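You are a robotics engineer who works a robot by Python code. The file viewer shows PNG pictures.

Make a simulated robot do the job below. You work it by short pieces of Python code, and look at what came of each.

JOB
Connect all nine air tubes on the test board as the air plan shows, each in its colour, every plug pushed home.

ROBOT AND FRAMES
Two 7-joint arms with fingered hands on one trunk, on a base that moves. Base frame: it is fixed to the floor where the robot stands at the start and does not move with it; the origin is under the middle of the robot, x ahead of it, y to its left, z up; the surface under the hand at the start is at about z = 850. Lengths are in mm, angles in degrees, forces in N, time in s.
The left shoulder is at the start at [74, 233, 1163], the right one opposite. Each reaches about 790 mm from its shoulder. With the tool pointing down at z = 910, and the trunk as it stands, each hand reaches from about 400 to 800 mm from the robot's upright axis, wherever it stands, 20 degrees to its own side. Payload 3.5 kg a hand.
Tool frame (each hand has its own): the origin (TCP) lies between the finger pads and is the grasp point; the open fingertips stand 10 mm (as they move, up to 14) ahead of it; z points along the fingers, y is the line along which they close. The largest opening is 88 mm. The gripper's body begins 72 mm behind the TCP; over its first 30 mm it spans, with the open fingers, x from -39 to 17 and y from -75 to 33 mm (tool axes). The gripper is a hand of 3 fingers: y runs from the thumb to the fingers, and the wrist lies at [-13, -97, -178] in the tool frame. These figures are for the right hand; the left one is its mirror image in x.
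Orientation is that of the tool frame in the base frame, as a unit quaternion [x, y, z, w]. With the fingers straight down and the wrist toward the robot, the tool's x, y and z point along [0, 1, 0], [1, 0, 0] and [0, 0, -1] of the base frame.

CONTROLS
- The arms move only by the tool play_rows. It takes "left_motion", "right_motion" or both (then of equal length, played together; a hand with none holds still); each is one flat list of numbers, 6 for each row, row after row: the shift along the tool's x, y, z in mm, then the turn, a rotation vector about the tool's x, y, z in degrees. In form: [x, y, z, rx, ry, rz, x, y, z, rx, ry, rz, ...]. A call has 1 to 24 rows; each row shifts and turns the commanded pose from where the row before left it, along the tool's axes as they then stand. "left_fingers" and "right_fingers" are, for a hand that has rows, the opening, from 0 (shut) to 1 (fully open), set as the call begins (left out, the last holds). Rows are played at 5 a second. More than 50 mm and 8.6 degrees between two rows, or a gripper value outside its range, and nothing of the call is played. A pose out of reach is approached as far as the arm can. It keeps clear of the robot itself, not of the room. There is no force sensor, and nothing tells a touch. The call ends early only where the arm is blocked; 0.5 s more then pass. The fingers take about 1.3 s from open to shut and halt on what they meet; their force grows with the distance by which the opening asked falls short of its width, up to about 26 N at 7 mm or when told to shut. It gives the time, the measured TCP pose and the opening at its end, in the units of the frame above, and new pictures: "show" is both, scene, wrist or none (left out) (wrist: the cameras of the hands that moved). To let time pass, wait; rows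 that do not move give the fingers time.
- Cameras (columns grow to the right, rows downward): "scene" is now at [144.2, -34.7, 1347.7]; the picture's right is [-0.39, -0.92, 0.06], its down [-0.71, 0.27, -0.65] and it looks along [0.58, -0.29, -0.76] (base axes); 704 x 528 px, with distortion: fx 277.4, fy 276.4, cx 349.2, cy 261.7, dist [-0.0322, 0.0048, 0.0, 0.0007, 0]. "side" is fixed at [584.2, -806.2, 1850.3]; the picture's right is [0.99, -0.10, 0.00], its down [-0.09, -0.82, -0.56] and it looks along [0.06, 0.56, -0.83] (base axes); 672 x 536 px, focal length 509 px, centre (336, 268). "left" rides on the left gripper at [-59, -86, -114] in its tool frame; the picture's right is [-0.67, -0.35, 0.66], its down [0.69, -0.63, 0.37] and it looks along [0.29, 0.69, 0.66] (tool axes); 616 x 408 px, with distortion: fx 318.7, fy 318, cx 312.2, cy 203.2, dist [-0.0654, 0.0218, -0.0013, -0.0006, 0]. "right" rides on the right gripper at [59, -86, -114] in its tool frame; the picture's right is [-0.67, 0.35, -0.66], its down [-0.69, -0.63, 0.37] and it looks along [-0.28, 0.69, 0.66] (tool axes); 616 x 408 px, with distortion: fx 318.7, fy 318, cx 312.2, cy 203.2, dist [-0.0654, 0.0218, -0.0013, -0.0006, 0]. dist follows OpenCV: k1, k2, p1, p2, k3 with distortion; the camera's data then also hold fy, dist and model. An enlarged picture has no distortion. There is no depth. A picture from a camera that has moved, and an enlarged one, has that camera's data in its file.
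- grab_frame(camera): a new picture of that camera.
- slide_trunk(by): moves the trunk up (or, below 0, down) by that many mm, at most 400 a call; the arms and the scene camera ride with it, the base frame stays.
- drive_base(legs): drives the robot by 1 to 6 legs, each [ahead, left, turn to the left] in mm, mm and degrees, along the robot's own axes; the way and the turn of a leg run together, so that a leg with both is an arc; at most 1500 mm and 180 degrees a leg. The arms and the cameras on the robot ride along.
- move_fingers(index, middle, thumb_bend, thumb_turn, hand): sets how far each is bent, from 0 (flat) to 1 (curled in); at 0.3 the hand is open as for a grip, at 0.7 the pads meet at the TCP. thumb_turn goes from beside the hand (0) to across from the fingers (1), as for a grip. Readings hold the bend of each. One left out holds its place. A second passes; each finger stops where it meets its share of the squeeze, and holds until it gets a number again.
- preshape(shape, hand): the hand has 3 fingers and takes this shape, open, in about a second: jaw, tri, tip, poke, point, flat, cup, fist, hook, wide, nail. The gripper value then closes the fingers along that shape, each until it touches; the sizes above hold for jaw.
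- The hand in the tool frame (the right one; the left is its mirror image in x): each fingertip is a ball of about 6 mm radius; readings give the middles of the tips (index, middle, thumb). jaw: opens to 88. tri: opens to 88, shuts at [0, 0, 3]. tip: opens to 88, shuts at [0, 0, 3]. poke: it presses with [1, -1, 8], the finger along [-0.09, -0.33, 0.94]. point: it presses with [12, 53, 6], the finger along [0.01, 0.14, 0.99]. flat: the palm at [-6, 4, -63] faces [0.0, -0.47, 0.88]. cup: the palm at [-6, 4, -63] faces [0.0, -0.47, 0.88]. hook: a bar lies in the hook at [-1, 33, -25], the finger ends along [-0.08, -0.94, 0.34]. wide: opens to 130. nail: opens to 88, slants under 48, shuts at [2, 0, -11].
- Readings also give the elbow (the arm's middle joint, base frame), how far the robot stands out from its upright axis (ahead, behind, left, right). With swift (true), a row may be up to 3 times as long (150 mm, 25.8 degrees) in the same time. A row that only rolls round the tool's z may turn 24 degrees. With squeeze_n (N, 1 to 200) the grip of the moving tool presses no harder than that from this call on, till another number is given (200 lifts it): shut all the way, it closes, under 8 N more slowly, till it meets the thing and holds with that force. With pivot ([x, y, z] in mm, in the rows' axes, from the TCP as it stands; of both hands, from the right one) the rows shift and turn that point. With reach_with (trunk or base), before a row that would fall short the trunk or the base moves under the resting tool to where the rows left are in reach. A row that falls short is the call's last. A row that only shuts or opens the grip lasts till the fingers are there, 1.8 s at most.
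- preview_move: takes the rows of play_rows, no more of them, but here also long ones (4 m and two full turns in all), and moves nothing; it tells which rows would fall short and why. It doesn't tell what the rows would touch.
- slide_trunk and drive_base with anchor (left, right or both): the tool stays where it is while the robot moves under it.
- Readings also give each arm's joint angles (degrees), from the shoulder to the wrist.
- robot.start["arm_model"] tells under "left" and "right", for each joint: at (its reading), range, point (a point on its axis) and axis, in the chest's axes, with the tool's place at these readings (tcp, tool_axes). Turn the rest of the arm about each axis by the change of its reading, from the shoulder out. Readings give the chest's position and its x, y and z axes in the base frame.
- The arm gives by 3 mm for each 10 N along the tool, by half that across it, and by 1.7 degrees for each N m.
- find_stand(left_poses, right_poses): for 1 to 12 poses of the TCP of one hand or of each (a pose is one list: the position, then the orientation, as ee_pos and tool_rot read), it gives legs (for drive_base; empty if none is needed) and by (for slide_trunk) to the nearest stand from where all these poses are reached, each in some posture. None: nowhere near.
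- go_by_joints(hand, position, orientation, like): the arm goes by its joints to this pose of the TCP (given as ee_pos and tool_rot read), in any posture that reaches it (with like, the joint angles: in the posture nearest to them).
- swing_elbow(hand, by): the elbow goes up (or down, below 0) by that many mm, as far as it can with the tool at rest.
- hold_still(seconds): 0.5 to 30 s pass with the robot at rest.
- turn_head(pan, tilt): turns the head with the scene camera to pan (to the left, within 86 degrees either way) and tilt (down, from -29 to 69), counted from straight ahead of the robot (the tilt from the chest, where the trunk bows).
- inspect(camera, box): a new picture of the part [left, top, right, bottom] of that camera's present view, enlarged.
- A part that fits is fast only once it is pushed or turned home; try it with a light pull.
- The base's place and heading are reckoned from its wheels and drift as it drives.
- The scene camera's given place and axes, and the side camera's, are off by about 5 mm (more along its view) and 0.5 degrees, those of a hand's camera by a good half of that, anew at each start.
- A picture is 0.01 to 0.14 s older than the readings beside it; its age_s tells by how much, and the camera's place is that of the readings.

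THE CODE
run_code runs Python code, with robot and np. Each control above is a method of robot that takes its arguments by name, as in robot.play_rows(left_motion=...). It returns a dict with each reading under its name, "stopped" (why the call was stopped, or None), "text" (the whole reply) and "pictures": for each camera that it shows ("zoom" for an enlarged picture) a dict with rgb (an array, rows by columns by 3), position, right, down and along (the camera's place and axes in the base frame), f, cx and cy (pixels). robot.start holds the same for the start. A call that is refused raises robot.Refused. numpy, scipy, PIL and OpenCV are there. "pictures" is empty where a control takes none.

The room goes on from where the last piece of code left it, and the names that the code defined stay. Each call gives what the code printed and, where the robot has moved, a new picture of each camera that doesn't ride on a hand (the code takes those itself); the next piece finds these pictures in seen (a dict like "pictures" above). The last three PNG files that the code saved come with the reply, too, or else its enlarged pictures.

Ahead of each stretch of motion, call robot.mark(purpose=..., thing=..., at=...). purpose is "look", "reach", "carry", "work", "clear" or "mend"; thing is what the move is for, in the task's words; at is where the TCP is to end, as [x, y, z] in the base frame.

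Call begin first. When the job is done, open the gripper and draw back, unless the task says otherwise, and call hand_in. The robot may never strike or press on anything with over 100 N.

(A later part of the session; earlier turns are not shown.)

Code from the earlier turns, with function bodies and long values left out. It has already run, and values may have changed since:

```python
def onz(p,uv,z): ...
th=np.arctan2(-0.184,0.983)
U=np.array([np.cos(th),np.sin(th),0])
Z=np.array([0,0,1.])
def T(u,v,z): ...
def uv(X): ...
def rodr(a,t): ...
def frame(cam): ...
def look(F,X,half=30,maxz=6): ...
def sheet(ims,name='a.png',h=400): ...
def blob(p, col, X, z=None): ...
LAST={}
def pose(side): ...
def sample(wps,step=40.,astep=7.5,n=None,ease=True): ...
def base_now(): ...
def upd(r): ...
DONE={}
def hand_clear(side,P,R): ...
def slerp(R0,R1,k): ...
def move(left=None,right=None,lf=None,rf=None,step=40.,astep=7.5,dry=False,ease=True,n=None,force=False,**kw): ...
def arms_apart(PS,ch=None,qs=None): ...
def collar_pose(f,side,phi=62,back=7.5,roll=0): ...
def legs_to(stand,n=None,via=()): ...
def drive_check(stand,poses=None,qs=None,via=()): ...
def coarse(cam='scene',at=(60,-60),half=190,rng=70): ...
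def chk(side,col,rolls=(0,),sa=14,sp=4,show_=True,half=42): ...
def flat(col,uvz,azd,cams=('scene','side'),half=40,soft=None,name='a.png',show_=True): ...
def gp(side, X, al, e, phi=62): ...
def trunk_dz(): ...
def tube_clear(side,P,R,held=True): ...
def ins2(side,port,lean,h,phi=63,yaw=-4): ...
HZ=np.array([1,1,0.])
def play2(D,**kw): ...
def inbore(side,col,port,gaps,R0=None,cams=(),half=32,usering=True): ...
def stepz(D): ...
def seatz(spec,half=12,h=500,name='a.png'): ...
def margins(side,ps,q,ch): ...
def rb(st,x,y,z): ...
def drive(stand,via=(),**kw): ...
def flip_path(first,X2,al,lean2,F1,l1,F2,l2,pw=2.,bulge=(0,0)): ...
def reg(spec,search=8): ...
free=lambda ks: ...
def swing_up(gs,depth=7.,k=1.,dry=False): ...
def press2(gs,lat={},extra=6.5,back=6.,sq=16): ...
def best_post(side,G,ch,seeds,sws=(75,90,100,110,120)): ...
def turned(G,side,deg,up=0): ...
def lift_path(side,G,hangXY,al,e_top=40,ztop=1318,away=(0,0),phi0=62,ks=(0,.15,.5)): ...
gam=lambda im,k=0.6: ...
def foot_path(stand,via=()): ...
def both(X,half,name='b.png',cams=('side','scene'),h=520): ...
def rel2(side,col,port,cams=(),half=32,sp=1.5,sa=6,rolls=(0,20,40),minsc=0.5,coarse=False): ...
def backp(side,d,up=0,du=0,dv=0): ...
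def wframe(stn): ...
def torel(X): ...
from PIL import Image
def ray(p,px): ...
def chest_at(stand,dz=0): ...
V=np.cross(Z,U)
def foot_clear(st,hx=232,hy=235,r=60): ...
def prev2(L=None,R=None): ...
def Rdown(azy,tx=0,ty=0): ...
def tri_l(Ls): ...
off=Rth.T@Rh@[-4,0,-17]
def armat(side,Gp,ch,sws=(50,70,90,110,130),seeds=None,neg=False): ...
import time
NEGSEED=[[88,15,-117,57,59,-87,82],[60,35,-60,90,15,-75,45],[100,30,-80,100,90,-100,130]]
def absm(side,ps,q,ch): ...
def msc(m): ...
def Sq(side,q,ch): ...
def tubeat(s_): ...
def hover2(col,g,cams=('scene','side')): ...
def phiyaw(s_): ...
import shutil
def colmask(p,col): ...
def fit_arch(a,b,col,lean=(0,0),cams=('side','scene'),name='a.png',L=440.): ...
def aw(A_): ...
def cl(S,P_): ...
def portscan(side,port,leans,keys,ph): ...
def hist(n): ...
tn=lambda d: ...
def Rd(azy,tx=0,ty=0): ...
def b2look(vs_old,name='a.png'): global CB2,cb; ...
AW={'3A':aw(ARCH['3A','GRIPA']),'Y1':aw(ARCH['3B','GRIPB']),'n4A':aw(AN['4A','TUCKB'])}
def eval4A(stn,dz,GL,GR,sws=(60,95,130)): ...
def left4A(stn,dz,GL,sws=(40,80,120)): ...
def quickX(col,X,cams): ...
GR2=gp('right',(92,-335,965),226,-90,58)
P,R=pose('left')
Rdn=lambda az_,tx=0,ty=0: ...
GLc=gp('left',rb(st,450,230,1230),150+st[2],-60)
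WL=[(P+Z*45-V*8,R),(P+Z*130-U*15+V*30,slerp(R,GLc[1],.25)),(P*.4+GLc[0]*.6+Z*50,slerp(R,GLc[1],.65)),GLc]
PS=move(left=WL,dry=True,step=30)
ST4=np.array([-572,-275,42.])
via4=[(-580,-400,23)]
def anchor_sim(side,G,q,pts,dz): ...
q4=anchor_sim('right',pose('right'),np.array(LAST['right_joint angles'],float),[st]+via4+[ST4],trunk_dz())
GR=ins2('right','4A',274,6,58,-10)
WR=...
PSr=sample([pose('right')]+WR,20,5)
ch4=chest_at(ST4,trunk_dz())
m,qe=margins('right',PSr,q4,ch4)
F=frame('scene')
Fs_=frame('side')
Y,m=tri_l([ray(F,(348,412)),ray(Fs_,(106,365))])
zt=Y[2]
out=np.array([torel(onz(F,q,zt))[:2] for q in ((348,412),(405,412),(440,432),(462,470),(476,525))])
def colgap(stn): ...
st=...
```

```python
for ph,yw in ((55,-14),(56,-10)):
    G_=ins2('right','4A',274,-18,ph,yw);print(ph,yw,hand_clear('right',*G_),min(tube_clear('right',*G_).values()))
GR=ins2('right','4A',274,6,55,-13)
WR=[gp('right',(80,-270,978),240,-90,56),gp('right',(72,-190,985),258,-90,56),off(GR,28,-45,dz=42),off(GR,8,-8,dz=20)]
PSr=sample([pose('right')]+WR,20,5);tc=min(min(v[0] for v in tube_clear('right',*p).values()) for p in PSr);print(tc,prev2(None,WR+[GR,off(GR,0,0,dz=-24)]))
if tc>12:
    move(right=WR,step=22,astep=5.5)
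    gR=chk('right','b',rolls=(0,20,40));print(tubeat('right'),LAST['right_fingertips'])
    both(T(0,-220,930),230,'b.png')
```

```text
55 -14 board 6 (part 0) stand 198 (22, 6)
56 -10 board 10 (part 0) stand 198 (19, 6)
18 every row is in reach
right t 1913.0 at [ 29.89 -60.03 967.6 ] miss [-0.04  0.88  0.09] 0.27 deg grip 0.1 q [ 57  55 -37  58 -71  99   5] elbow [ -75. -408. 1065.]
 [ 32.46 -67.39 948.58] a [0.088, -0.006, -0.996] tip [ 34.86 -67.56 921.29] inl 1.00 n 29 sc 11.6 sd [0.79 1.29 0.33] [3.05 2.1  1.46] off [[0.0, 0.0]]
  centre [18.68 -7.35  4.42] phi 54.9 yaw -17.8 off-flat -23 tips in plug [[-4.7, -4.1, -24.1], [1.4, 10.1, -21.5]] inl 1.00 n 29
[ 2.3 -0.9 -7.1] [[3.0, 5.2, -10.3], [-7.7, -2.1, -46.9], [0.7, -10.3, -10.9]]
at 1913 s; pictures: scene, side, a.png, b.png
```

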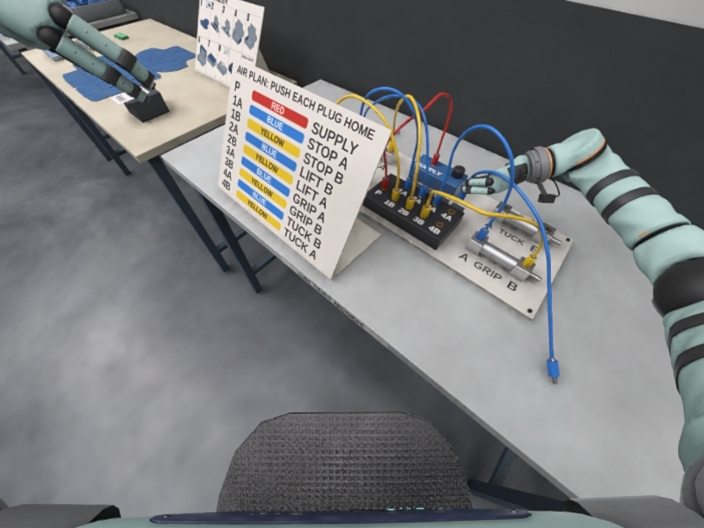

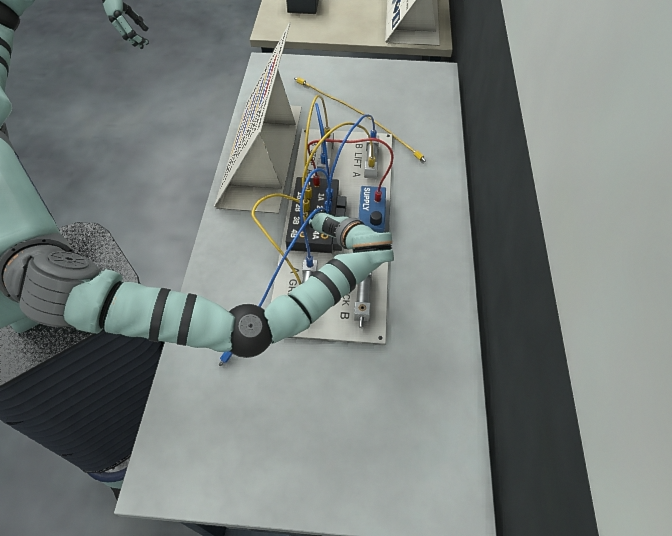

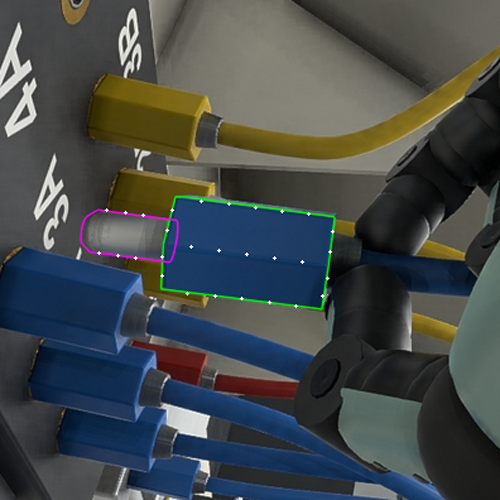

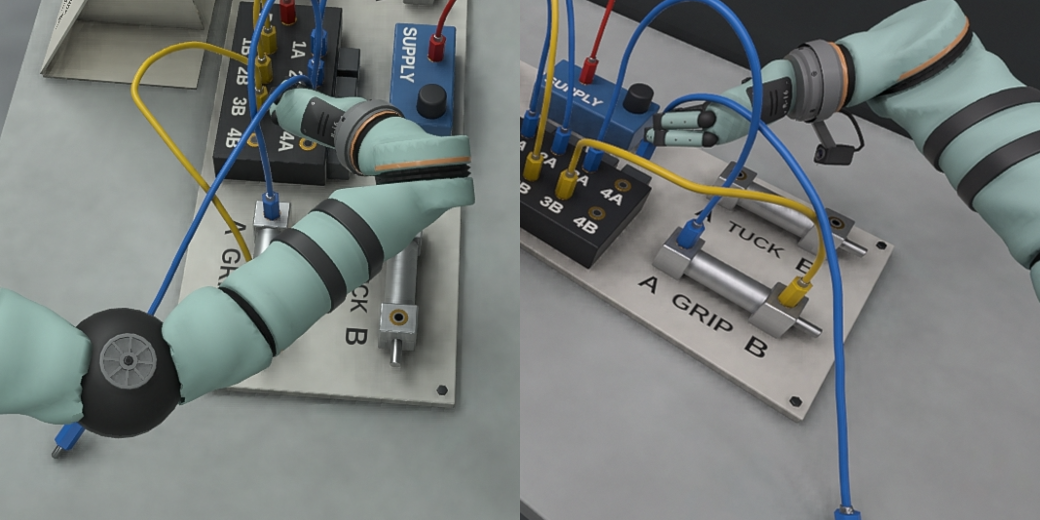

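```python
GR=ins2('right','4A',273,6,53,-14);print(hand_clear('right',*off(GR,0,0,dz=-24)))
move(right=[GR],step=10,astep=3)
gr=rel2('right','b','4A',['scene'])
def enter1(side,col,port,cams,g_):
    play2({side:[-g_['d']+Z*2.0]});g_=rel2(side,col,port,cams)
    if np.linalg.norm(g_['d']*HZ)<1.6 and 0.3<g_['d'][2]<3.8:
        play2({side:[-g_['d']*HZ*0.7,-Z*(g_['d'][2]+2.5)/2,-Z*(g_['d'][2]+2.5)/2]});g_=rel2(side,col,port,cams)
    else: print('NOT ENTERED')
    return g_
if gr['inl']>0.6 and np.linalg.norm(gr['d']*HZ)<4:
    robot.mark(purpose='work',thing='blue tube: plug into 4A',at=off(GR,0,0,dz=-19)[0].tolist())
    gr=enter1('right','b','4A',['scene'],gr)
```

```text
board 11 (part 0) stand 195
right t 1914.2 at [ 22.15 -51.87 948.5 ] miss [-0.28 -0.98  0.98] 0.19 deg grip 0.1 q [ 56  53 -37  58 -71  96   8] elbow [ -79. -404. 1056.]
  ring right (array([-0.5 , -2.45]), 0.89)
  ring scene (array([0.12, 0.12]), 0.93)
 [ 25.02 -56.87 930.4 ] a [0.052, -0.029, -0.998] tip [ 26.45 -57.67 903.04] inl 0.65 n 40 sc 11.1 sd [0.38 0.65 0.19] [1.75 1.15 1.15] off [[0.0, 0.0], [-0.1, 0.1]]
  centre [18.13 -6.43  5.78] phi 54.5 yaw -17.3 off-flat -23 tips in plug [[-5.0, -2.0, -23.4], [0.6, 11.3, -21.6]] inl 0.65 n 40
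tip - port [0.45 2.33 7.68] gap 22.1 reading error [1.83 1.45 0.9 ]
t 1915.1 right asked [-0.5 -2.3 -5.7] went [-0.1 -2.5 -6. ] [[3.1, 4.0, -9.8], [0.7, -10.3, -10.9]]
  ring right (array([-0.22, -1.33]), 0.94)
  ring scene (array([-0.07,  0.21]), 0.92)
 [ 24.02 -60.17 923.99] a [0.039, -0.017, -0.999] tip [ 25.09 -60.64 896.61] inl 0.72 n 46 sc 12.7 sd [0.3  0.48 0.13] [1.12 0.73 1.1 ] off [[0.0, 0.0], [-0.0, 0.1]]
  centre [18.2  -6.36  5.63] phi 53.9 yaw -16.5 off-flat -22 tips in plug [[-4.7, -2.5, -23.4], [0.8, 10.9, -21.8]] inl 0.72 n 46
tip - port [-0.91 -0.64  1.24] gap 15.6 reading error [1.   0.79 0.44]
t 1916.7 right asked [ 0.6  0.4 -3.7] went [ 1.   2.7 -5. ] [[3.1, 4.0, -9.8], [0.7, -10.3, -10.9]]
  ring right (array([-1.12, -0.71]), 0.95)
  ring scene (array([-0.1 ,  0.23]), 0.95)
 [ 25.36 -59.99 920.33] a [0.029, -0.006, -1.0] tip [ 26.15 -60.15 892.94] inl 0.90 n 50 sc 17.0 sd [0.23 0.35 0.11] [0.8  0.5  1.07] off [[0.0, 0.0], [0.0, 0.1]]
  centre [18.7  -7.37  3.58] phi 53.3 yaw -15.7 off-flat -21 tips in plug [[-5.6, 0.4, -22.8], [8.7, 2.6, -21.4]] inl 0.90 n 50
tip - port [ 0.15 -0.15 -2.43] gap 12.0 reading error [0.41 0.32 1.22]
at 1917 s; pictures: scene, side, a.png
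```

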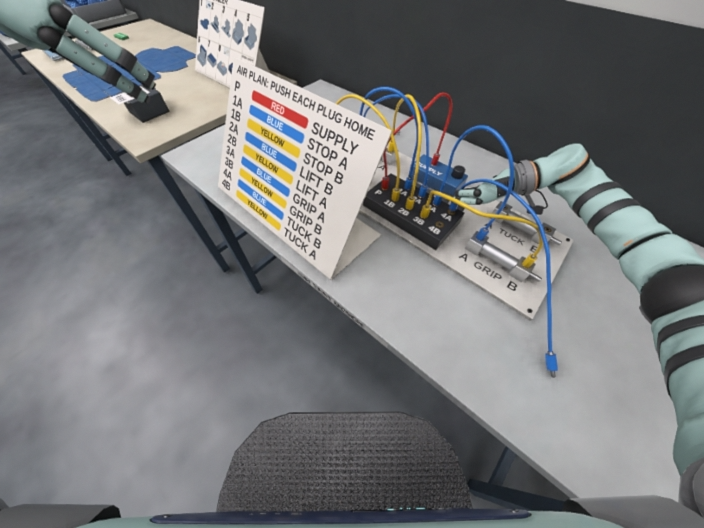

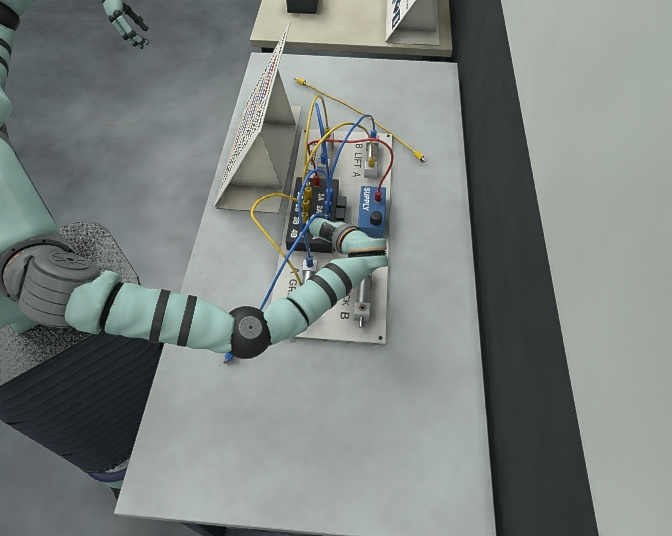

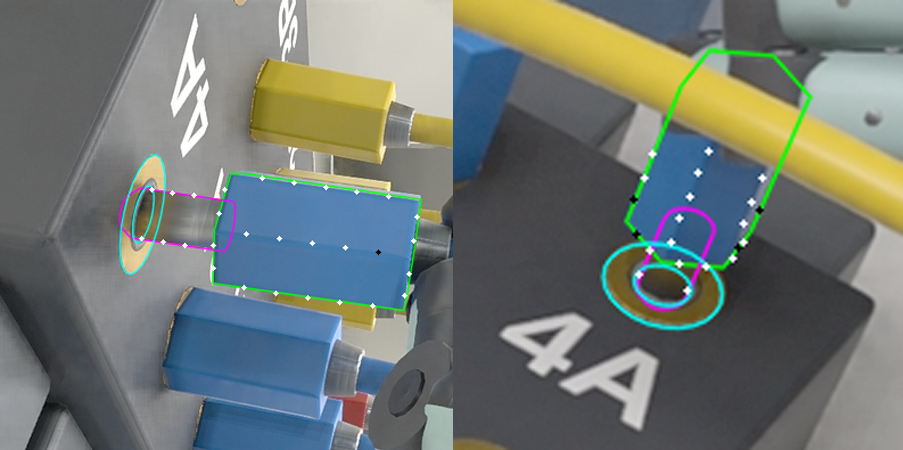

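```python
swing_up({'right':gr},k=0.6)
gr=inbore('right','b','4A',(8.5,7,10),cams=('scene',));shutil.copy('a.png','b.png');print(tubeat('right'))
if gr['gap']<10.5 and np.linalg.norm(gr['a']*HZ)<0.08:
    press2({'right':gr},lat={'right':(gr['a']*HZ)*15},extra=6.)
    seatz([('right','4A'),('scene','4A'),('right','3A')],half=14,h=400);print(uv(pose('right')[0]))
```

```text
right turn 1.0 pushed home: board 6 (part 0) stand 198
sim right rows 4 stand 191 table 50 board 6 lim 50 body 267 err 0.2 dq 3 (part 0) q [ 56.  50. -39.  52. -71.  98.   3.] sw 68
right 4A gap 10.0 a [0.01, -0.004, -1.0] soft [0.15, 0.15]  centre [16.58 -6.99  4.43] phi 53.3 yaw -15.4 off-flat -24 tips in plug [[-7.3, 2.7, -22.0], [8.3, 4.4, -20.2]] inl 0.68 n 50
[ 0.3 -1.4 -7.7]
t 1919.7 right asked [  0.2  -0.1 -10. ] went [ -0.4   1.1 -11.7] [[2.8, 3.9, -9.8], [-1.4, -10.4, -11.2]]
[ 23.65 -52.26 923.8 ]
at 1921 s; pictures: scene, side, b.png, a.png
```

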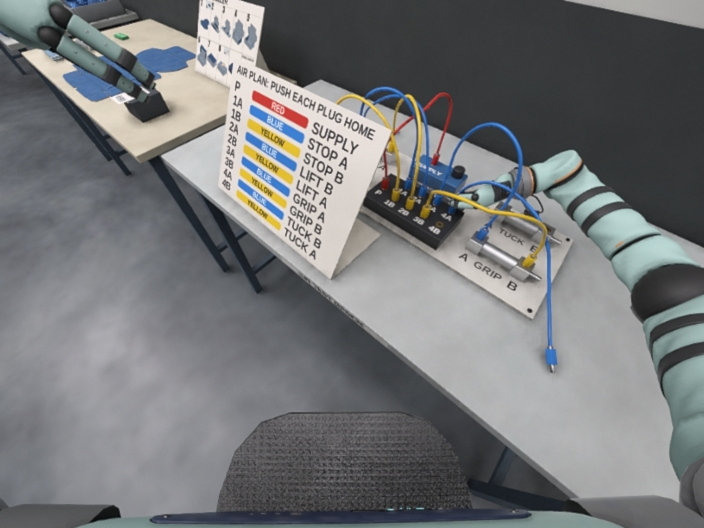

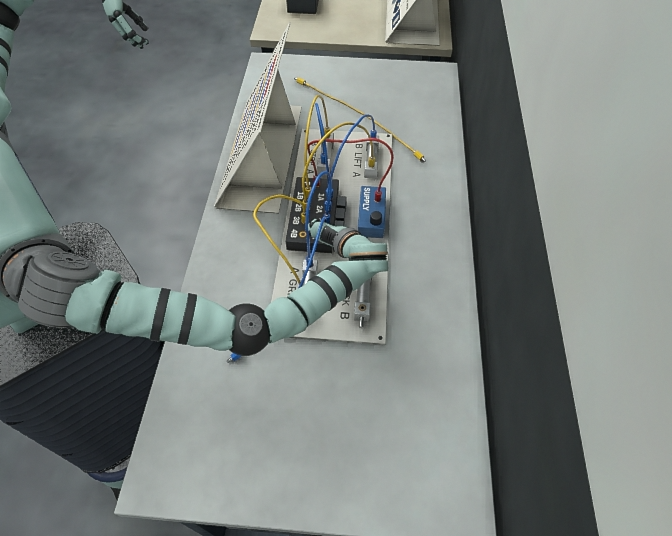

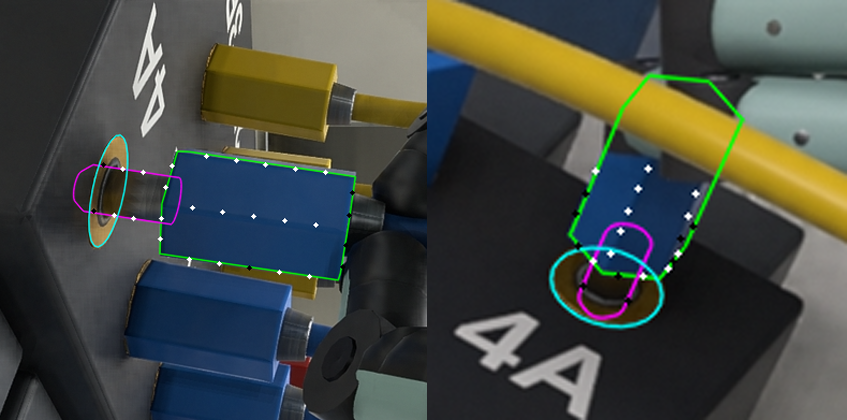

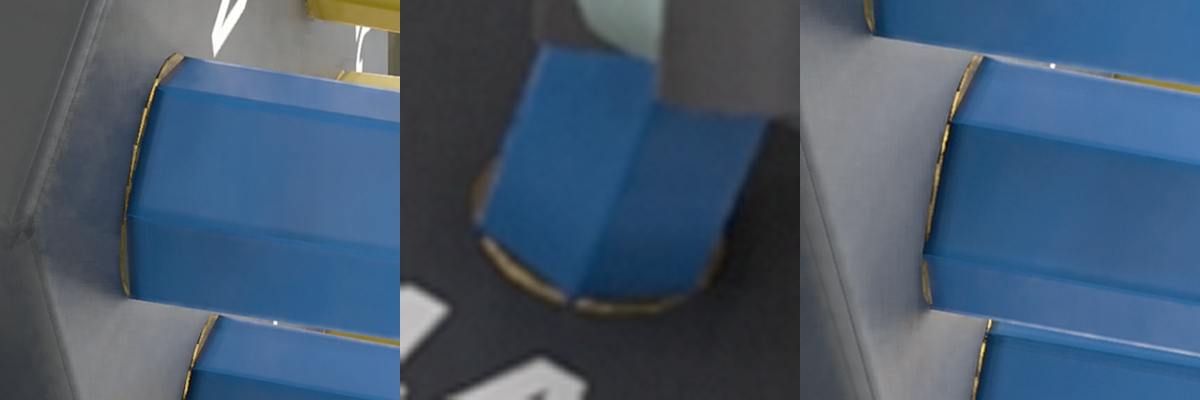

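```python
stepz({'right':3.0});seatz([('right','4A'),('scene','4A')],half=14,h=360,name='b.png');print(uv(pose('right')[0]))
DONE['4A']='b'
P_,R_=pose('right');tn=lambda d:turned((P_,R_),'right',d)[1]
WR=[backp('right',24,12,6),backp('right',45,45,28),(backp('right',70,130,45)[0],tn(-8)),(backp('right',100,270,30)[0],tn(-22))]
PS=move(right=WR,dry=True,step=24);tc=[min(v[0] for v in tube_clear('right',*p,held=False).values()) for p in PS['right']];print(tc,prev2(None,WR))
Fs_=frame('side');pY=look(Fs_,T(70,420,853),290);m=colmask(pY,'y');Image.fromarray(np.asarray(pY['rgb'])).save('c.png')
gY=flat('y',(-109,567),147,cams=('side',))
```

```text
[ 24.05 -51.86 927.2 ]
sim right rows 14 stand 202 table 60 board 16 lim 49 body 272 err 0.2 dq 6 (part 0) q [ 57.  82. -21.  80. -61.  82.  48.] sw 65
[18, 14, 19, 25, 29, 30, 26, 25, 33, 45, 60, 79, 98, 108] every row is in reach
 [-109.09  567.17  857.  ] a [-0.841, 0.541, -0.011] tip [-132.13  582.    856.7 ] inl 0.55 n 38 sc 2.6 sd [0.58 1.46 1.15] [1.32 1.41 1.77] off [[0.0, 0.0]]
at 1922 s; pictures: scene, side, b.png, c.png, a.png
```

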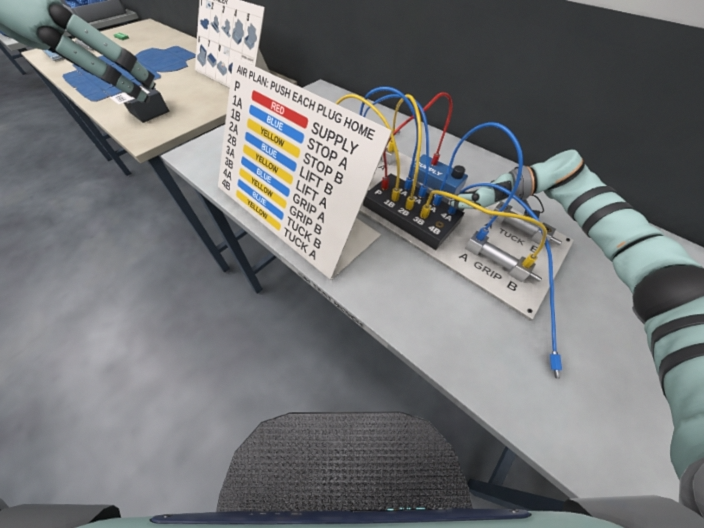

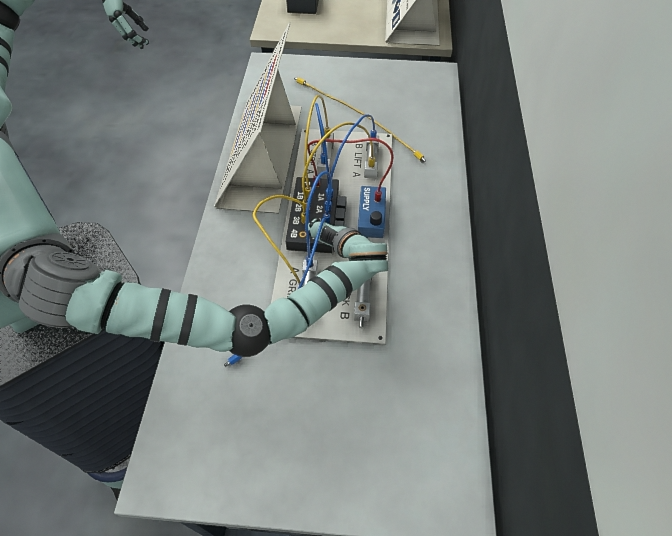

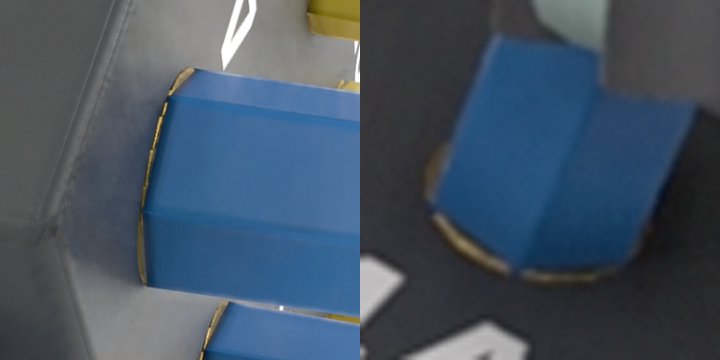

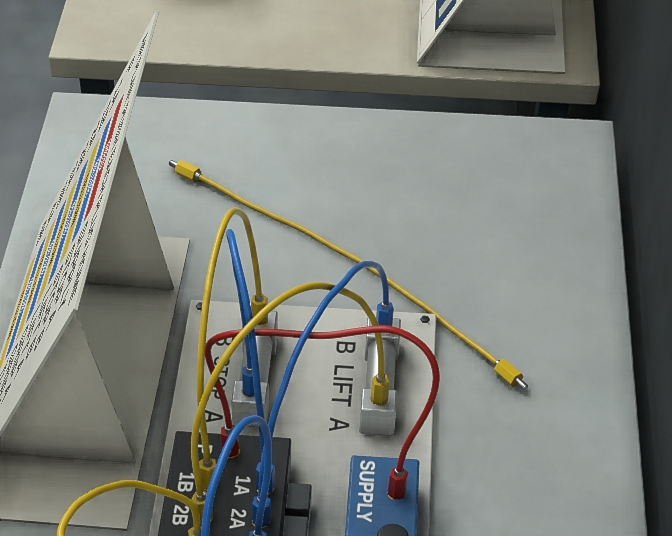

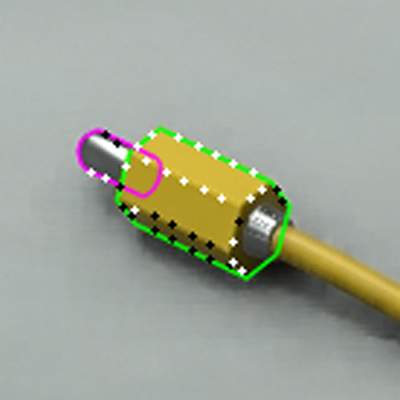

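```python
robot.mark(purpose='clear',thing='blue tube, plug in 4A',at=WR[-1][0].tolist())
upd(robot.play_rows(right_motion=[0]*6,right_fingers=0.25));move(right=WR,step=24)
seatz([('side','4A'),('scene','4A')],half=14,h=300,name='b.png')
g=gY;t0=time.time();res=[]
def planL(g,stn,dz,H,al_,L2_,away=(0,0),fl=(570,125,1230,150),fr=(570,-125,1230,215),verbose=False):
    stn=np.array(stn,float);hd=stn[2];ch=chest_at(stn,dz);G=collar_pose(g,'left',62);bp=best_post('left',G,ch,[[60,25,-90,60,-55,20,140],[50,46,-66,58,-101,109,60]],sws=(95,))
    if bp is None or bp[1][5]<5: return None
    M={};M['pick'],q=margins('left',[G],bp[1],ch);X2=np.r_[H,896.];G2=gp('right',X2,L2_,-90,58)
    r=armat('right',G2,ch,seeds=[[60,35,-50,75,-60,50,30]],sws=(90,)) or armat('right',G2,ch,neg=True,seeds=NEGSEED[:1],sws=(100,))
    if r is None: return None
    M['second'],q2=absm('right',[G2],r[1],ch)
    if M['second']['stand']<25: return None
    LP=lift_path('left',G,H,al_,39,1312,away);M['lift'],q1=margins('left',sample([G]+LP,55,12),q,ch)
    W=flip_path('left',X2,al_,L2_,rb(stn,*fl[:3]),fl[3]+hd,rb(stn,*fr[:3]),fr[3]+hd,pw=1.8,bulge=(-20,0))
    S0={'left':LP[-1],'right':G2};N=max(len(sample([S0[k]]+W[k],55,12)) for k in W);PS={k:sample([S0[k]]+W[k],55,12,N) for k in W}
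    M['flipL'],qa=margins('left',PS['left'],q1,ch);M['flipR'],qb=absm('right',PS['right'],q2,ch);ap=arms_apart(PS,ch,{'left':q1,'right':q2})
    return dict(G=G,LP=LP,G2=G2,W=W,M=M,qp=bp[1],q2=q2,q1=q1,qa=qa,qb=qb,apart=ap,sc=min(min(msc(m) for m in M.values()),ap*1.5))
for stn in ((-570,700,-15),(-570,780,-25),(-570,860,-30),(-570,780,-5)):
  for H in ((-110,640),):
    for alr,l2r in ((205,215),(195,195)):
        r=planL(g,stn,110,H,alr+stn[2],l2r+stn[2])
        print(stn,H,alr,l2r,None if r is None else (round(r['sc']),round(r['apart']),{k:tuple(m.values()) for k,m in r['M'].items()},r['q2'].round().tolist()))
print(time.time()-t0)
```

```text
right t 1925.9 at [  59.07 -151.38 1196.4 ] miss [-1.54  0.28 -0.8 ] 0.11 deg grip 22.0 q [ 56  82 -19  81 -62  82  49] elbow [ -83. -521. 1165.]
(-570, 700, -15) (-110, 640) 205 215 None
(-570, 700, -15) (-110, 640) 195 195 None
(-570, 780, -25) (-110, 640) 205 215 None
(-570, 780, -25) (-110, 640) 195 195 None
(-570, 860, -30) (-110, 640) 205 215 None
(-570, 860, -30) (-110, 640) 195 195 None
(-570, 780, -5) (-110, 640) 205 215 None
(-570, 780, -5) (-110, 640) 195 195 None
2.296659469604492
at 1927 s; pictures: scene, side, b.png
```

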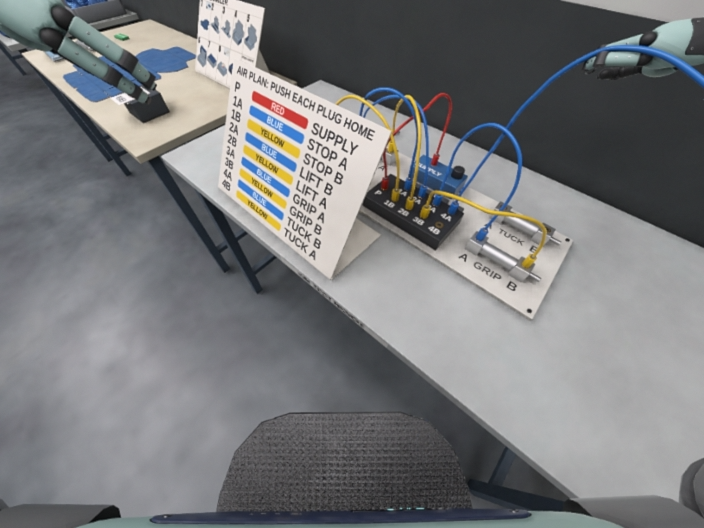

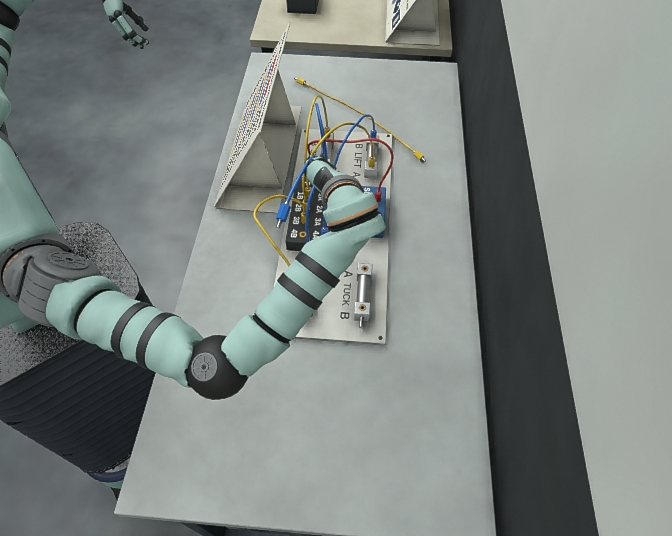

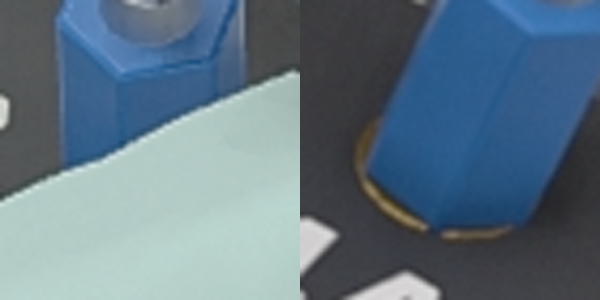

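```python
P,R=pose('right');F=frame('scene');Fs_=frame('side');Fr=frame('right')
p1=look(F,P+V*(-40),130);p2=look(Fs_,P+V*(-60),150)
sheet([gam(p['rgb'],.7) for p in (p1,p2,Fr) if p is not None],'a.png',480)
print(uv(P),LAST['head pan, tilt'])
```

```text
[  59.07 -151.38 1196.4 ] [0.0, 48.0]
at 1927 s; pictures: a.png
```

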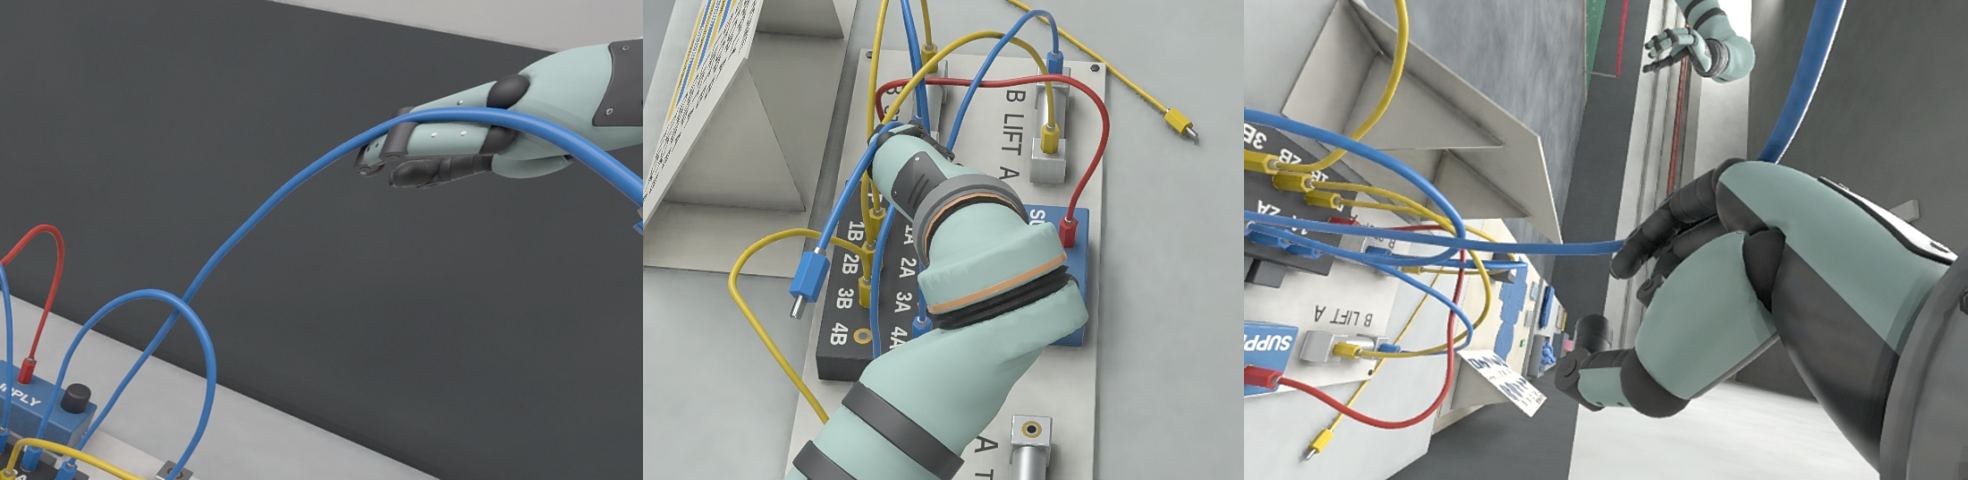

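```python
P,R=pose('right')
WR=[(T(60,-200,1160),R),(T(60,-245,1080),R),(T(60,-262,1015),R)];W2=[(T(100,-272,1000),R),(T(135,-290,1000),turned((P,R),'right',-10)[1])]
PS=move(right=WR+W2,dry=True,step=20);tc=[min(v[0] for v in tube_clear('right',*p,held=False).values()) for p in PS['right']];print(tc,prev2(None,WR+W2))
robot.mark(purpose='mend',thing='blue tube, its free end back onto the bench',at=WR[-1][0].tolist())
move(right=WR,step=18);both(T(0,-300,930),200,'b.png')
move(right=W2,step=14);upd(robot.hold_still(seconds=0.6))
both(T(0,-300,930),200,'a.png')
```

```text
sim right rows 17 stand 241 table 129 board 95 lim 59 body 314 err 0.2 dq 7 (part 15) q [ 21.  79. -10.  67. -54.  85.  16.] sw 76
[106, 105, 104, 102, 100, 99, 97, 97, 89, 78, 67, 59, 66, 79, 95, 110, 117] every row is in reach
right t 1930.5 at [  59.46 -262.58 1016.1 ] miss [-0.54 -0.57  1.1 ] 0.10 deg grip 21.1 q [ 12  83  -3  84 -49  82  18] elbow [-136. -603. 1113.]
right t 1932.9 at [ 135.6  -288.77 1000.3 ] miss [0.61 1.22 0.3 ] 0.07 deg grip 21.1 q [ 21  80 -10  68 -53  85  16] elbow [-123. -583. 1099.]
at 1933 s; pictures: scene, side, b.png, a.png
```

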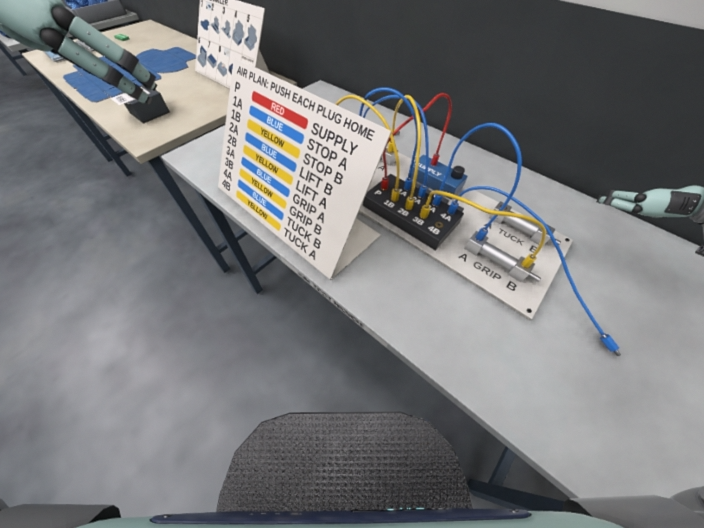

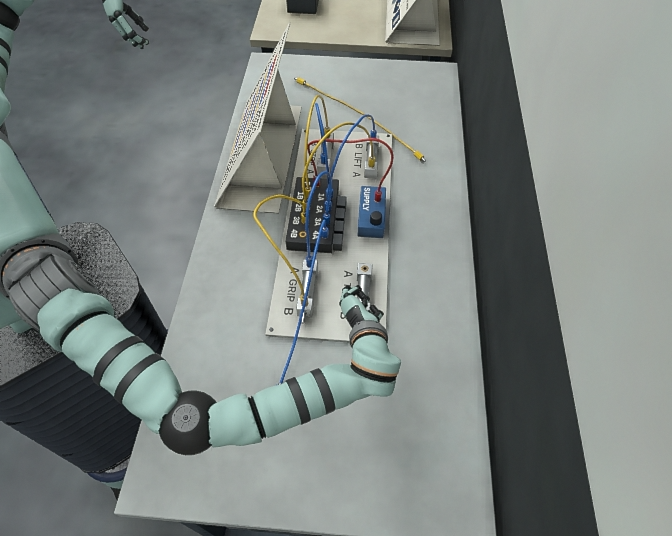

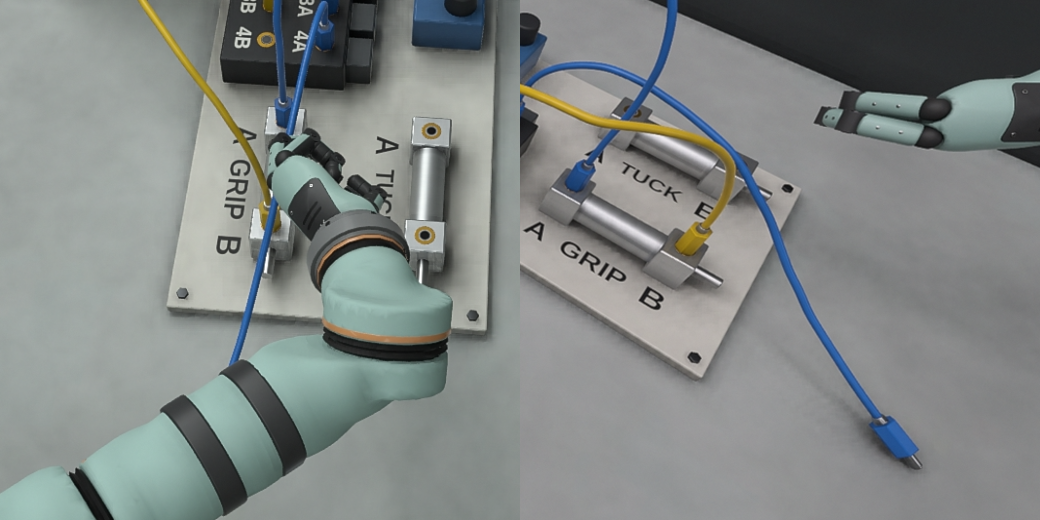

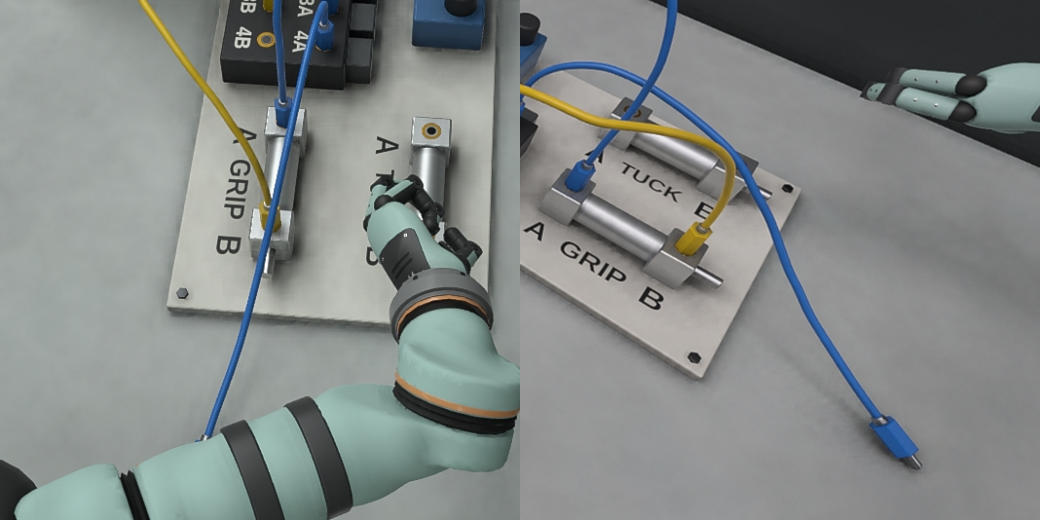

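```python
gB2=flat('b',(-45,-465),255,cams=('scene',),name='b.png')
g=gY;t0=time.time();PSEED=[[50,46,-66,58,-101,109,60],[37,73,-59,89,-67,58,116]]
def pick_ok(side,g,stn,dz):
    G=collar_pose(g,side,62);r=armat(side,G,chest_at(np.array(stn,float),dz),seeds=PSEED,sws=(95,))
    return None if r is None else (r[1].round().astype(int).tolist(),r[2]['lim'],r[2]['stand'])
for stn in ((-560,500,-20),(-560,600,-30),(-570,700,-40),(-570,780,-50),(-560,600,-15),(-560,700,-25)):
    print('L',stn,[pick_ok('left',g,stn,dz) for dz in (30,100)])
for stn in ((-560,800,0),(-560,900,-15),(-560,950,0),(-560,850,15)):
    print('R',stn,[pick_ok('right',g,stn,dz) for dz in (30,100)])
for stn in ((-570,700,-40),(-570,780,-50),(-560,700,-25),(-560,600,-30)):
  for H in ((-150,640),(-100,620)):
    out=[]
    for L2_ in (140,165,190):
        G2=gp('right',np.r_[H,896.],L2_,-90,58);ch=chest_at(np.array(stn,float),70)
        r=armat('right',G2,ch,seeds=[[60,35,-50,75,-60,50,30]],sws=(110,));r2=armat('right',G2,ch,neg=True,seeds=NEGSEED[:1],sws=(110,))
        out.append([None if x is None else (x[2]['stand'],x[2]['lim'],x[2]['elb'],int(x[1][5])) for x in (r,r2)])
    print('2nd R',stn,H,out)
print(time.time()-t0)
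```

```text
[ -29.66 -439.03  857.09] a [-0.495, -0.866, -0.072] tip [ -43.23 -462.76  855.13] inl 0.44 n 34 sc 3.5 sd [1.62 0.66 1.6 ] [2.82 2.48 1.52] off [[0.0, 0.0]]
L (-560, 500, -20) [([65, 53, -74, 73, -85, 99, 79], 64, 127), ([59, 37, -76, 47, -89, 103, 64], 45, 127)]
L (-560, 600, -30) [([64, 54, -74, 76, -79, 89, 91], 68, 127), ([58, 39, -76, 51, -81, 93, 77], 49, 127)]
L (-570, 700, -40) [([65, 53, -73, 70, -75, 85, 96], 67, 127), ([59, 36, -76, 42, -77, 90, 80], 40, 127)]
L (-570, 780, -50) [([63, 55, -71, 67, -72, 81, 100], 65, 127), ([58, 37, -74, 37, -73, 88, 82], 35, 127)]
L (-560, 600, -15) [([76, 28, -80, 50, -83, 102, 78], 47, 127), None]
L (-560, 700, -25) [([76, 27, -80, 45, -78, 96, 85], 43, 127), None]
R (-560, 800, 0) [([55, 64, -66, 79, -69, 66, 117], 54, -32), ([51, 49, -69, 57, -67, 69, 103], 54, -29)]
R (-560, 900, -15) [([71, 40, -75, 37, -73, 94, 86], 34, -28), None]
R (-560, 950, 0) [([51, 66, -60, 54, -73, 92, 87], 51, -28), None]
R (-560, 850, 15) [([15, 80, -29, 86, -69, 70, 110], 57, -28), ([21, 67, -42, 69, -71, 71, 101], 66, -30)]
2nd R (-570, 700, -40) (-150, 640) [[None, (153, 15, 85, -76)], [None, (111, 26, 89, -43)], [None, (45, 31, 82, -8)]]
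2nd R (-570, 700, -40) (-100, 620) [[None, (121, 14, 73, -63)], [None, (72, 24, 76, -30)], [(4, 27, 66, 13), (4, 3, 66, -13)]]
2nd R (-570, 780, -50) (-150, 640) [[None, (158, 19, 84, -59)], [None, (111, 28, 83, -24)], [(45, 29, 69, 20), None]]
2nd R (-570, 780, -50) (-100, 620) [[None, (132, 16, 69, -46)], [None, (73, 23, 66, -11)], [(4, 20, 46, 36), None]]
2nd R (-560, 700, -25) (-150, 640) [[None, (125, 27, 98, -93)], [None, (101, 37, 103, -61)], [None, (45, 40, 99, -22)]]
2nd R (-560, 700, -25) (-100, 620) [[None, (99, 30, 90, -80)], [None, (63, 40, 94, -48)], [None, (4, 43, 87, -11)]]
2nd R (-560, 600, -30) (-150, 640) [[None, (133, 5, 78, -89)], [None, (100, 18, 89, -62)], [None, (45, 27, 87, -25)]]
2nd R (-560, 600, -30) (-100, 620) [[None, (103, 7, 70, -77)], [None, (62, 19, 79, -49)], [None, (4, 26, 75, -13)]]
2.9148452281951904
at 1933 s; pictures: b.png
```

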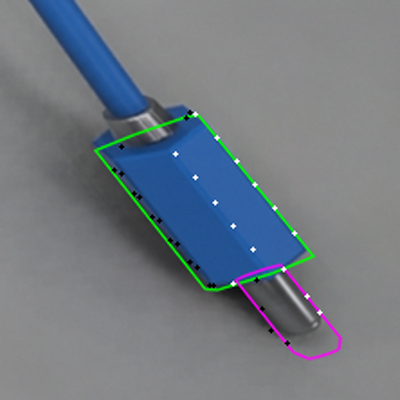

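```python
F=frame('scene');legs=[uv(onz(F,q,0))[:2].round() for q in ((226,271),(258,292))];print(legs)
FP=np.array([l+d for l in legs for d in ((-15,-15),(-15,15))])
def planL(g,stn,dz,H,al_,L2_,away=(0,0),fl=(570,125,1235,150),fr=(570,-125,1235,215),lag=(35,-35),sw2=100):
    stn=np.array(stn,float);hd=stn[2];ch=chest_at(stn,dz);G=collar_pose(g,'left',62);bp=armat('left',G,ch,seeds=PSEED,sws=(95,))
    if bp is None: return None
    M={};X2=np.r_[np.array(H)+lag,896.];G2=gp('right',X2,L2_,-90,58)
    r=armat('right',G2,ch,neg=True,seeds=NEGSEED[:1],sws=(sw2,)) or armat('right',G2,ch,seeds=[[60,35,-50,75,-60,50,30]],sws=(sw2,))
    if r is None: return None
    M['second'],q2=absm('right',[G2],r[1],ch)
    LP=lift_path('left',G,H,al_,39,1312,away);M['lift'],q1=margins('left',sample([G]+LP,55,12),bp[1],ch)
    W=flip_path('left',X2,al_,L2_,rb(stn,*fl[:3]),fl[3]+hd,rb(stn,*fr[:3]),fr[3]+hd,pw=1.8,bulge=(-20,0))
    S0={'left':LP[-1],'right':G2};N=max(len(sample([S0[k]]+W[k],45,10)) for k in W);PS={k:sample([S0[k]]+W[k],45,10,N) for k in W}
    M['flipL'],qa=margins('left',PS['left'],q1,ch);M['flipR'],qb=margins('right',PS['right'],q2,ch);ap=arms_apart(PS,ch,{'left':q1,'right':q2})
    return dict(G=G,LP=LP,G2=G2,W=W,M=M,qp=bp[1],q2=q2,q1=q1,qa=qa,qb=qb,apart=ap)
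t0=time.time()
for stn in ((-605,720,-38),(-605,790,-42)):
  print(stn,'foot',foot_clear(np.array(stn,float)))
  for H in ((-165,660),):
    for al_,L2_ in ((165,168),(175,178)):
        r=planL(gY,stn,60,H,al_,L2_)
        print('  ',H,al_,L2_,None if r is None else (round(r['apart']),{k:tuple(m.values()) for k,m in r['M'].items()},[r[k].round().astype(int).tolist() for k in ('q1','q2','qa','qb')]))
print(time.time()-t0)
```

```text
[array([-290.,  908.]), array([-252.,  660.])]
(-605, 720, -38) foot 62.052401108726656
   (-165, 660) 165 168 (162, {'second': (32, 25, 25, 82, 168, 0, 80), 'lift': (24, 101, 112, 83, 236, 0, 39), 'flipL': (24, 60, 108, 115, 228, 0, 90), 'flipR': (33, -30, 50, 39, 171, 0, 84)}, [[82, 81, -54, 93, -43, 109, 148], [79, 9, -97, 80, -1, -26, 30], [75, 62, -43, 90, -74, 60, 58], [115, 69, -107, 86, -9, 50, 16]])
   (-165, 660) 175 178 (162, {'second': (33, 9, 9, 56, 175, 0, 77), 'lift': (14, 93, 107, 82, 236, 0, 39), 'flipL': (12, 60, 101, 115, 206, 0, 90), 'flipR': (35, -17, 50, 37, 178, 0, 81)}, [[77, 85, -49, 98, -39, 96, 158], [79, 10, -96, 77, -5, -9, 20], [75, 62, -42, 90, -74, 60, 58], [115, 69, -107, 86, -9, 50, 16]])
(-605, 790, -42) foot 42.2830989318291
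   (-165, 660) 165 168 None
   (-165, 660) 175 178 None
1.199782371520996
at 1933 s; pictures: none, as the robot has not moved
```

```python
P,R=pose('right');GRc=gp('right',rb(st,500,-170,1200),212+st[2],-90)
WR=[(P+Z*70+U*5,R),(T(60,-230,1190),slerp(R,GRc[1],.5)),GRc];print(uv(GRc[0]))
PS=move(right=WR,dry=True,step=32);tc=[min(v[0] for v in tube_clear('right',*p,held=False).values()) for p in PS['right']];print(min(tc))
robot.mark(purpose='reach',thing='yellow tube (4B - TUCK A), near plug',at=[float(v) for v in T(-92,556,857)])
move(right=WR,step=32);upd(robot.preshape(shape='nail',hand='left'));upd(robot.slide_trunk(by=60-trunk_dz()))
STY=np.array([-605,720,-38.]);viaY=[(-670,-100,15),(-680,480,-20)]
o=drive_check(STY,via=viaY);print(foot_path(STY,via=viaY),trunk_dz())
if min(o['left'][0],o['right'][0])>60 and min(o['left'][2],o['right'][2])>1130:
    drive(STY,via=viaY);st=base_now();o_,Rb_=wframe(st)
```

```text
[ -91.1   -53.17 1197.54]
sim right rows 16 stand 120 table 145 board 122 lim 36 body 279 err 0.0 dq 5 (part 14) q [ 65.  76. -27. 108. -70.  62.  62.] sw 70
90
right t 1937.1 at [ -92.05  -52.28 1197.3 ] miss [-0.95  0.9  -0.24] 0.22 deg grip 21.1 q [ 65  76 -27 109 -71  62  64] elbow [ -72. -481. 1170.]
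drive [[11.0, 98.0, -14.0], [-12.0, 97.0, -14.0], [28.0, 192.0, -12.0], [-12.0, 193.0, -12.0], [-51.0, 187.0, -12.0], [-16.0, 125.0, -9.0], [-35.0, 121.0, -9.0]] stand/board/lowest {'left': (170, 415, 1160), 'right': (148, 309, 1155)}
[542, 141, 60] 60.0
Traceback (most recent call last):
  File "code857", line 9, in <module>
    drive(STY,via=viaY);st=base_now();o_,Rb_=wframe(st)
    ~~~~~^^^^^^^^^^^^^^
  File "code174", line 6, in drive
    r=upd(robot.drive_base(legs=legs_to(stand,via=via),**kw));upd(robot.hold_still(seconds=0.5));print('t',LAST['time_s'],'base',base_now(),'L',uv(pose('left')[0]),'R',uv(pose('right')[0]));new_stand();return r
          ~~~~~~~~~~~~~~~~^^^^^^^^^^^^^^^^^^^^^^^^^^^^^^^^^^
Refused: legs must be a list of 1 to 6 entries
at 1940 s; pictures: scene, side
```

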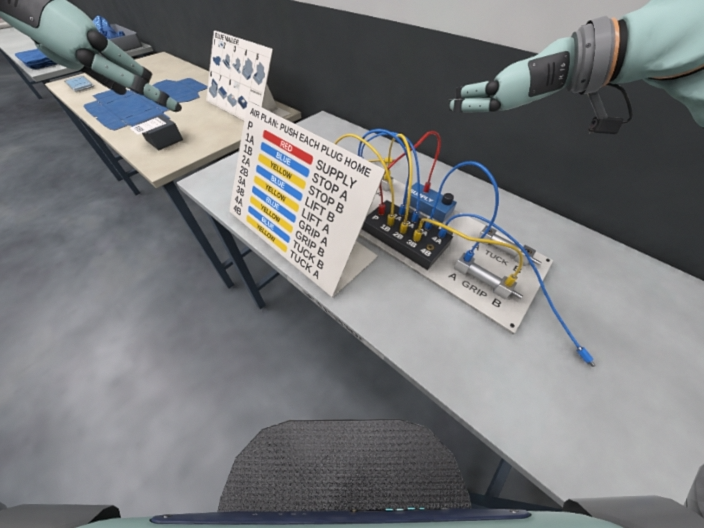

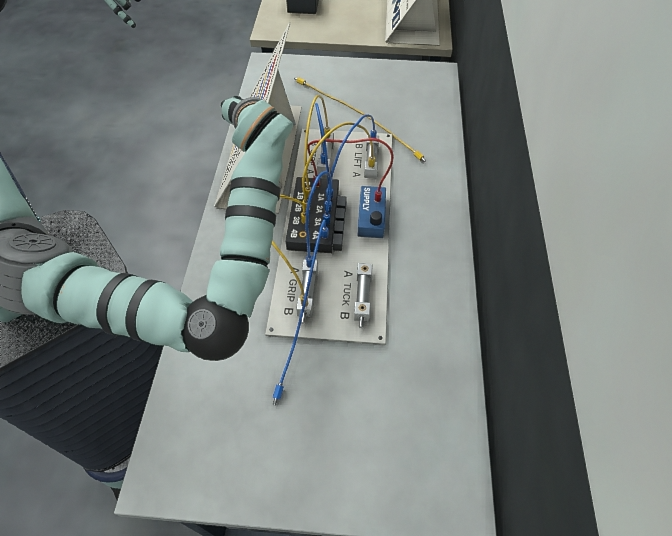

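```python
viaY=[(-680,200,2)]
o=drive_check(STY,via=viaY);print(foot_path(STY,via=viaY))
if min(o['left'][0],o['right'][0])>60 and len(legs_to(STY,via=viaY))<=6:
    drive(STY,via=viaY);st=base_now();o_,Rb_=wframe(st)
    F=frame('scene');p=look(F,T(-109,567,857),110);Image.fromarray(np.asarray(p['rgb'])).save('b.png')
    c=blob(p,'y',T(-109,567,857));print(uv(onz(p,c,858)))
```

```text
drive [[63.0, 149.0, -13.0], [27.0, 159.0, -13.0], [-11.0, 161.0, -13.0], [11.0, 175.0, -13.0], [-30.0, 173.0, -13.0], [-69.0, 161.0, -13.0]] stand/board/lowest {'left': (173, 439, 1160), 'right': (131, 309, 1155)}
[302, 53]
t 1949.6 base [-586.08  725.32  -39.7 ] L [ -96.64  604.51 1275.4 ] R [-300.43  281.62 1249.3 ]
[-98.45 560.75 858.  ]
at 1950 s; pictures: scene, side, b.png
```

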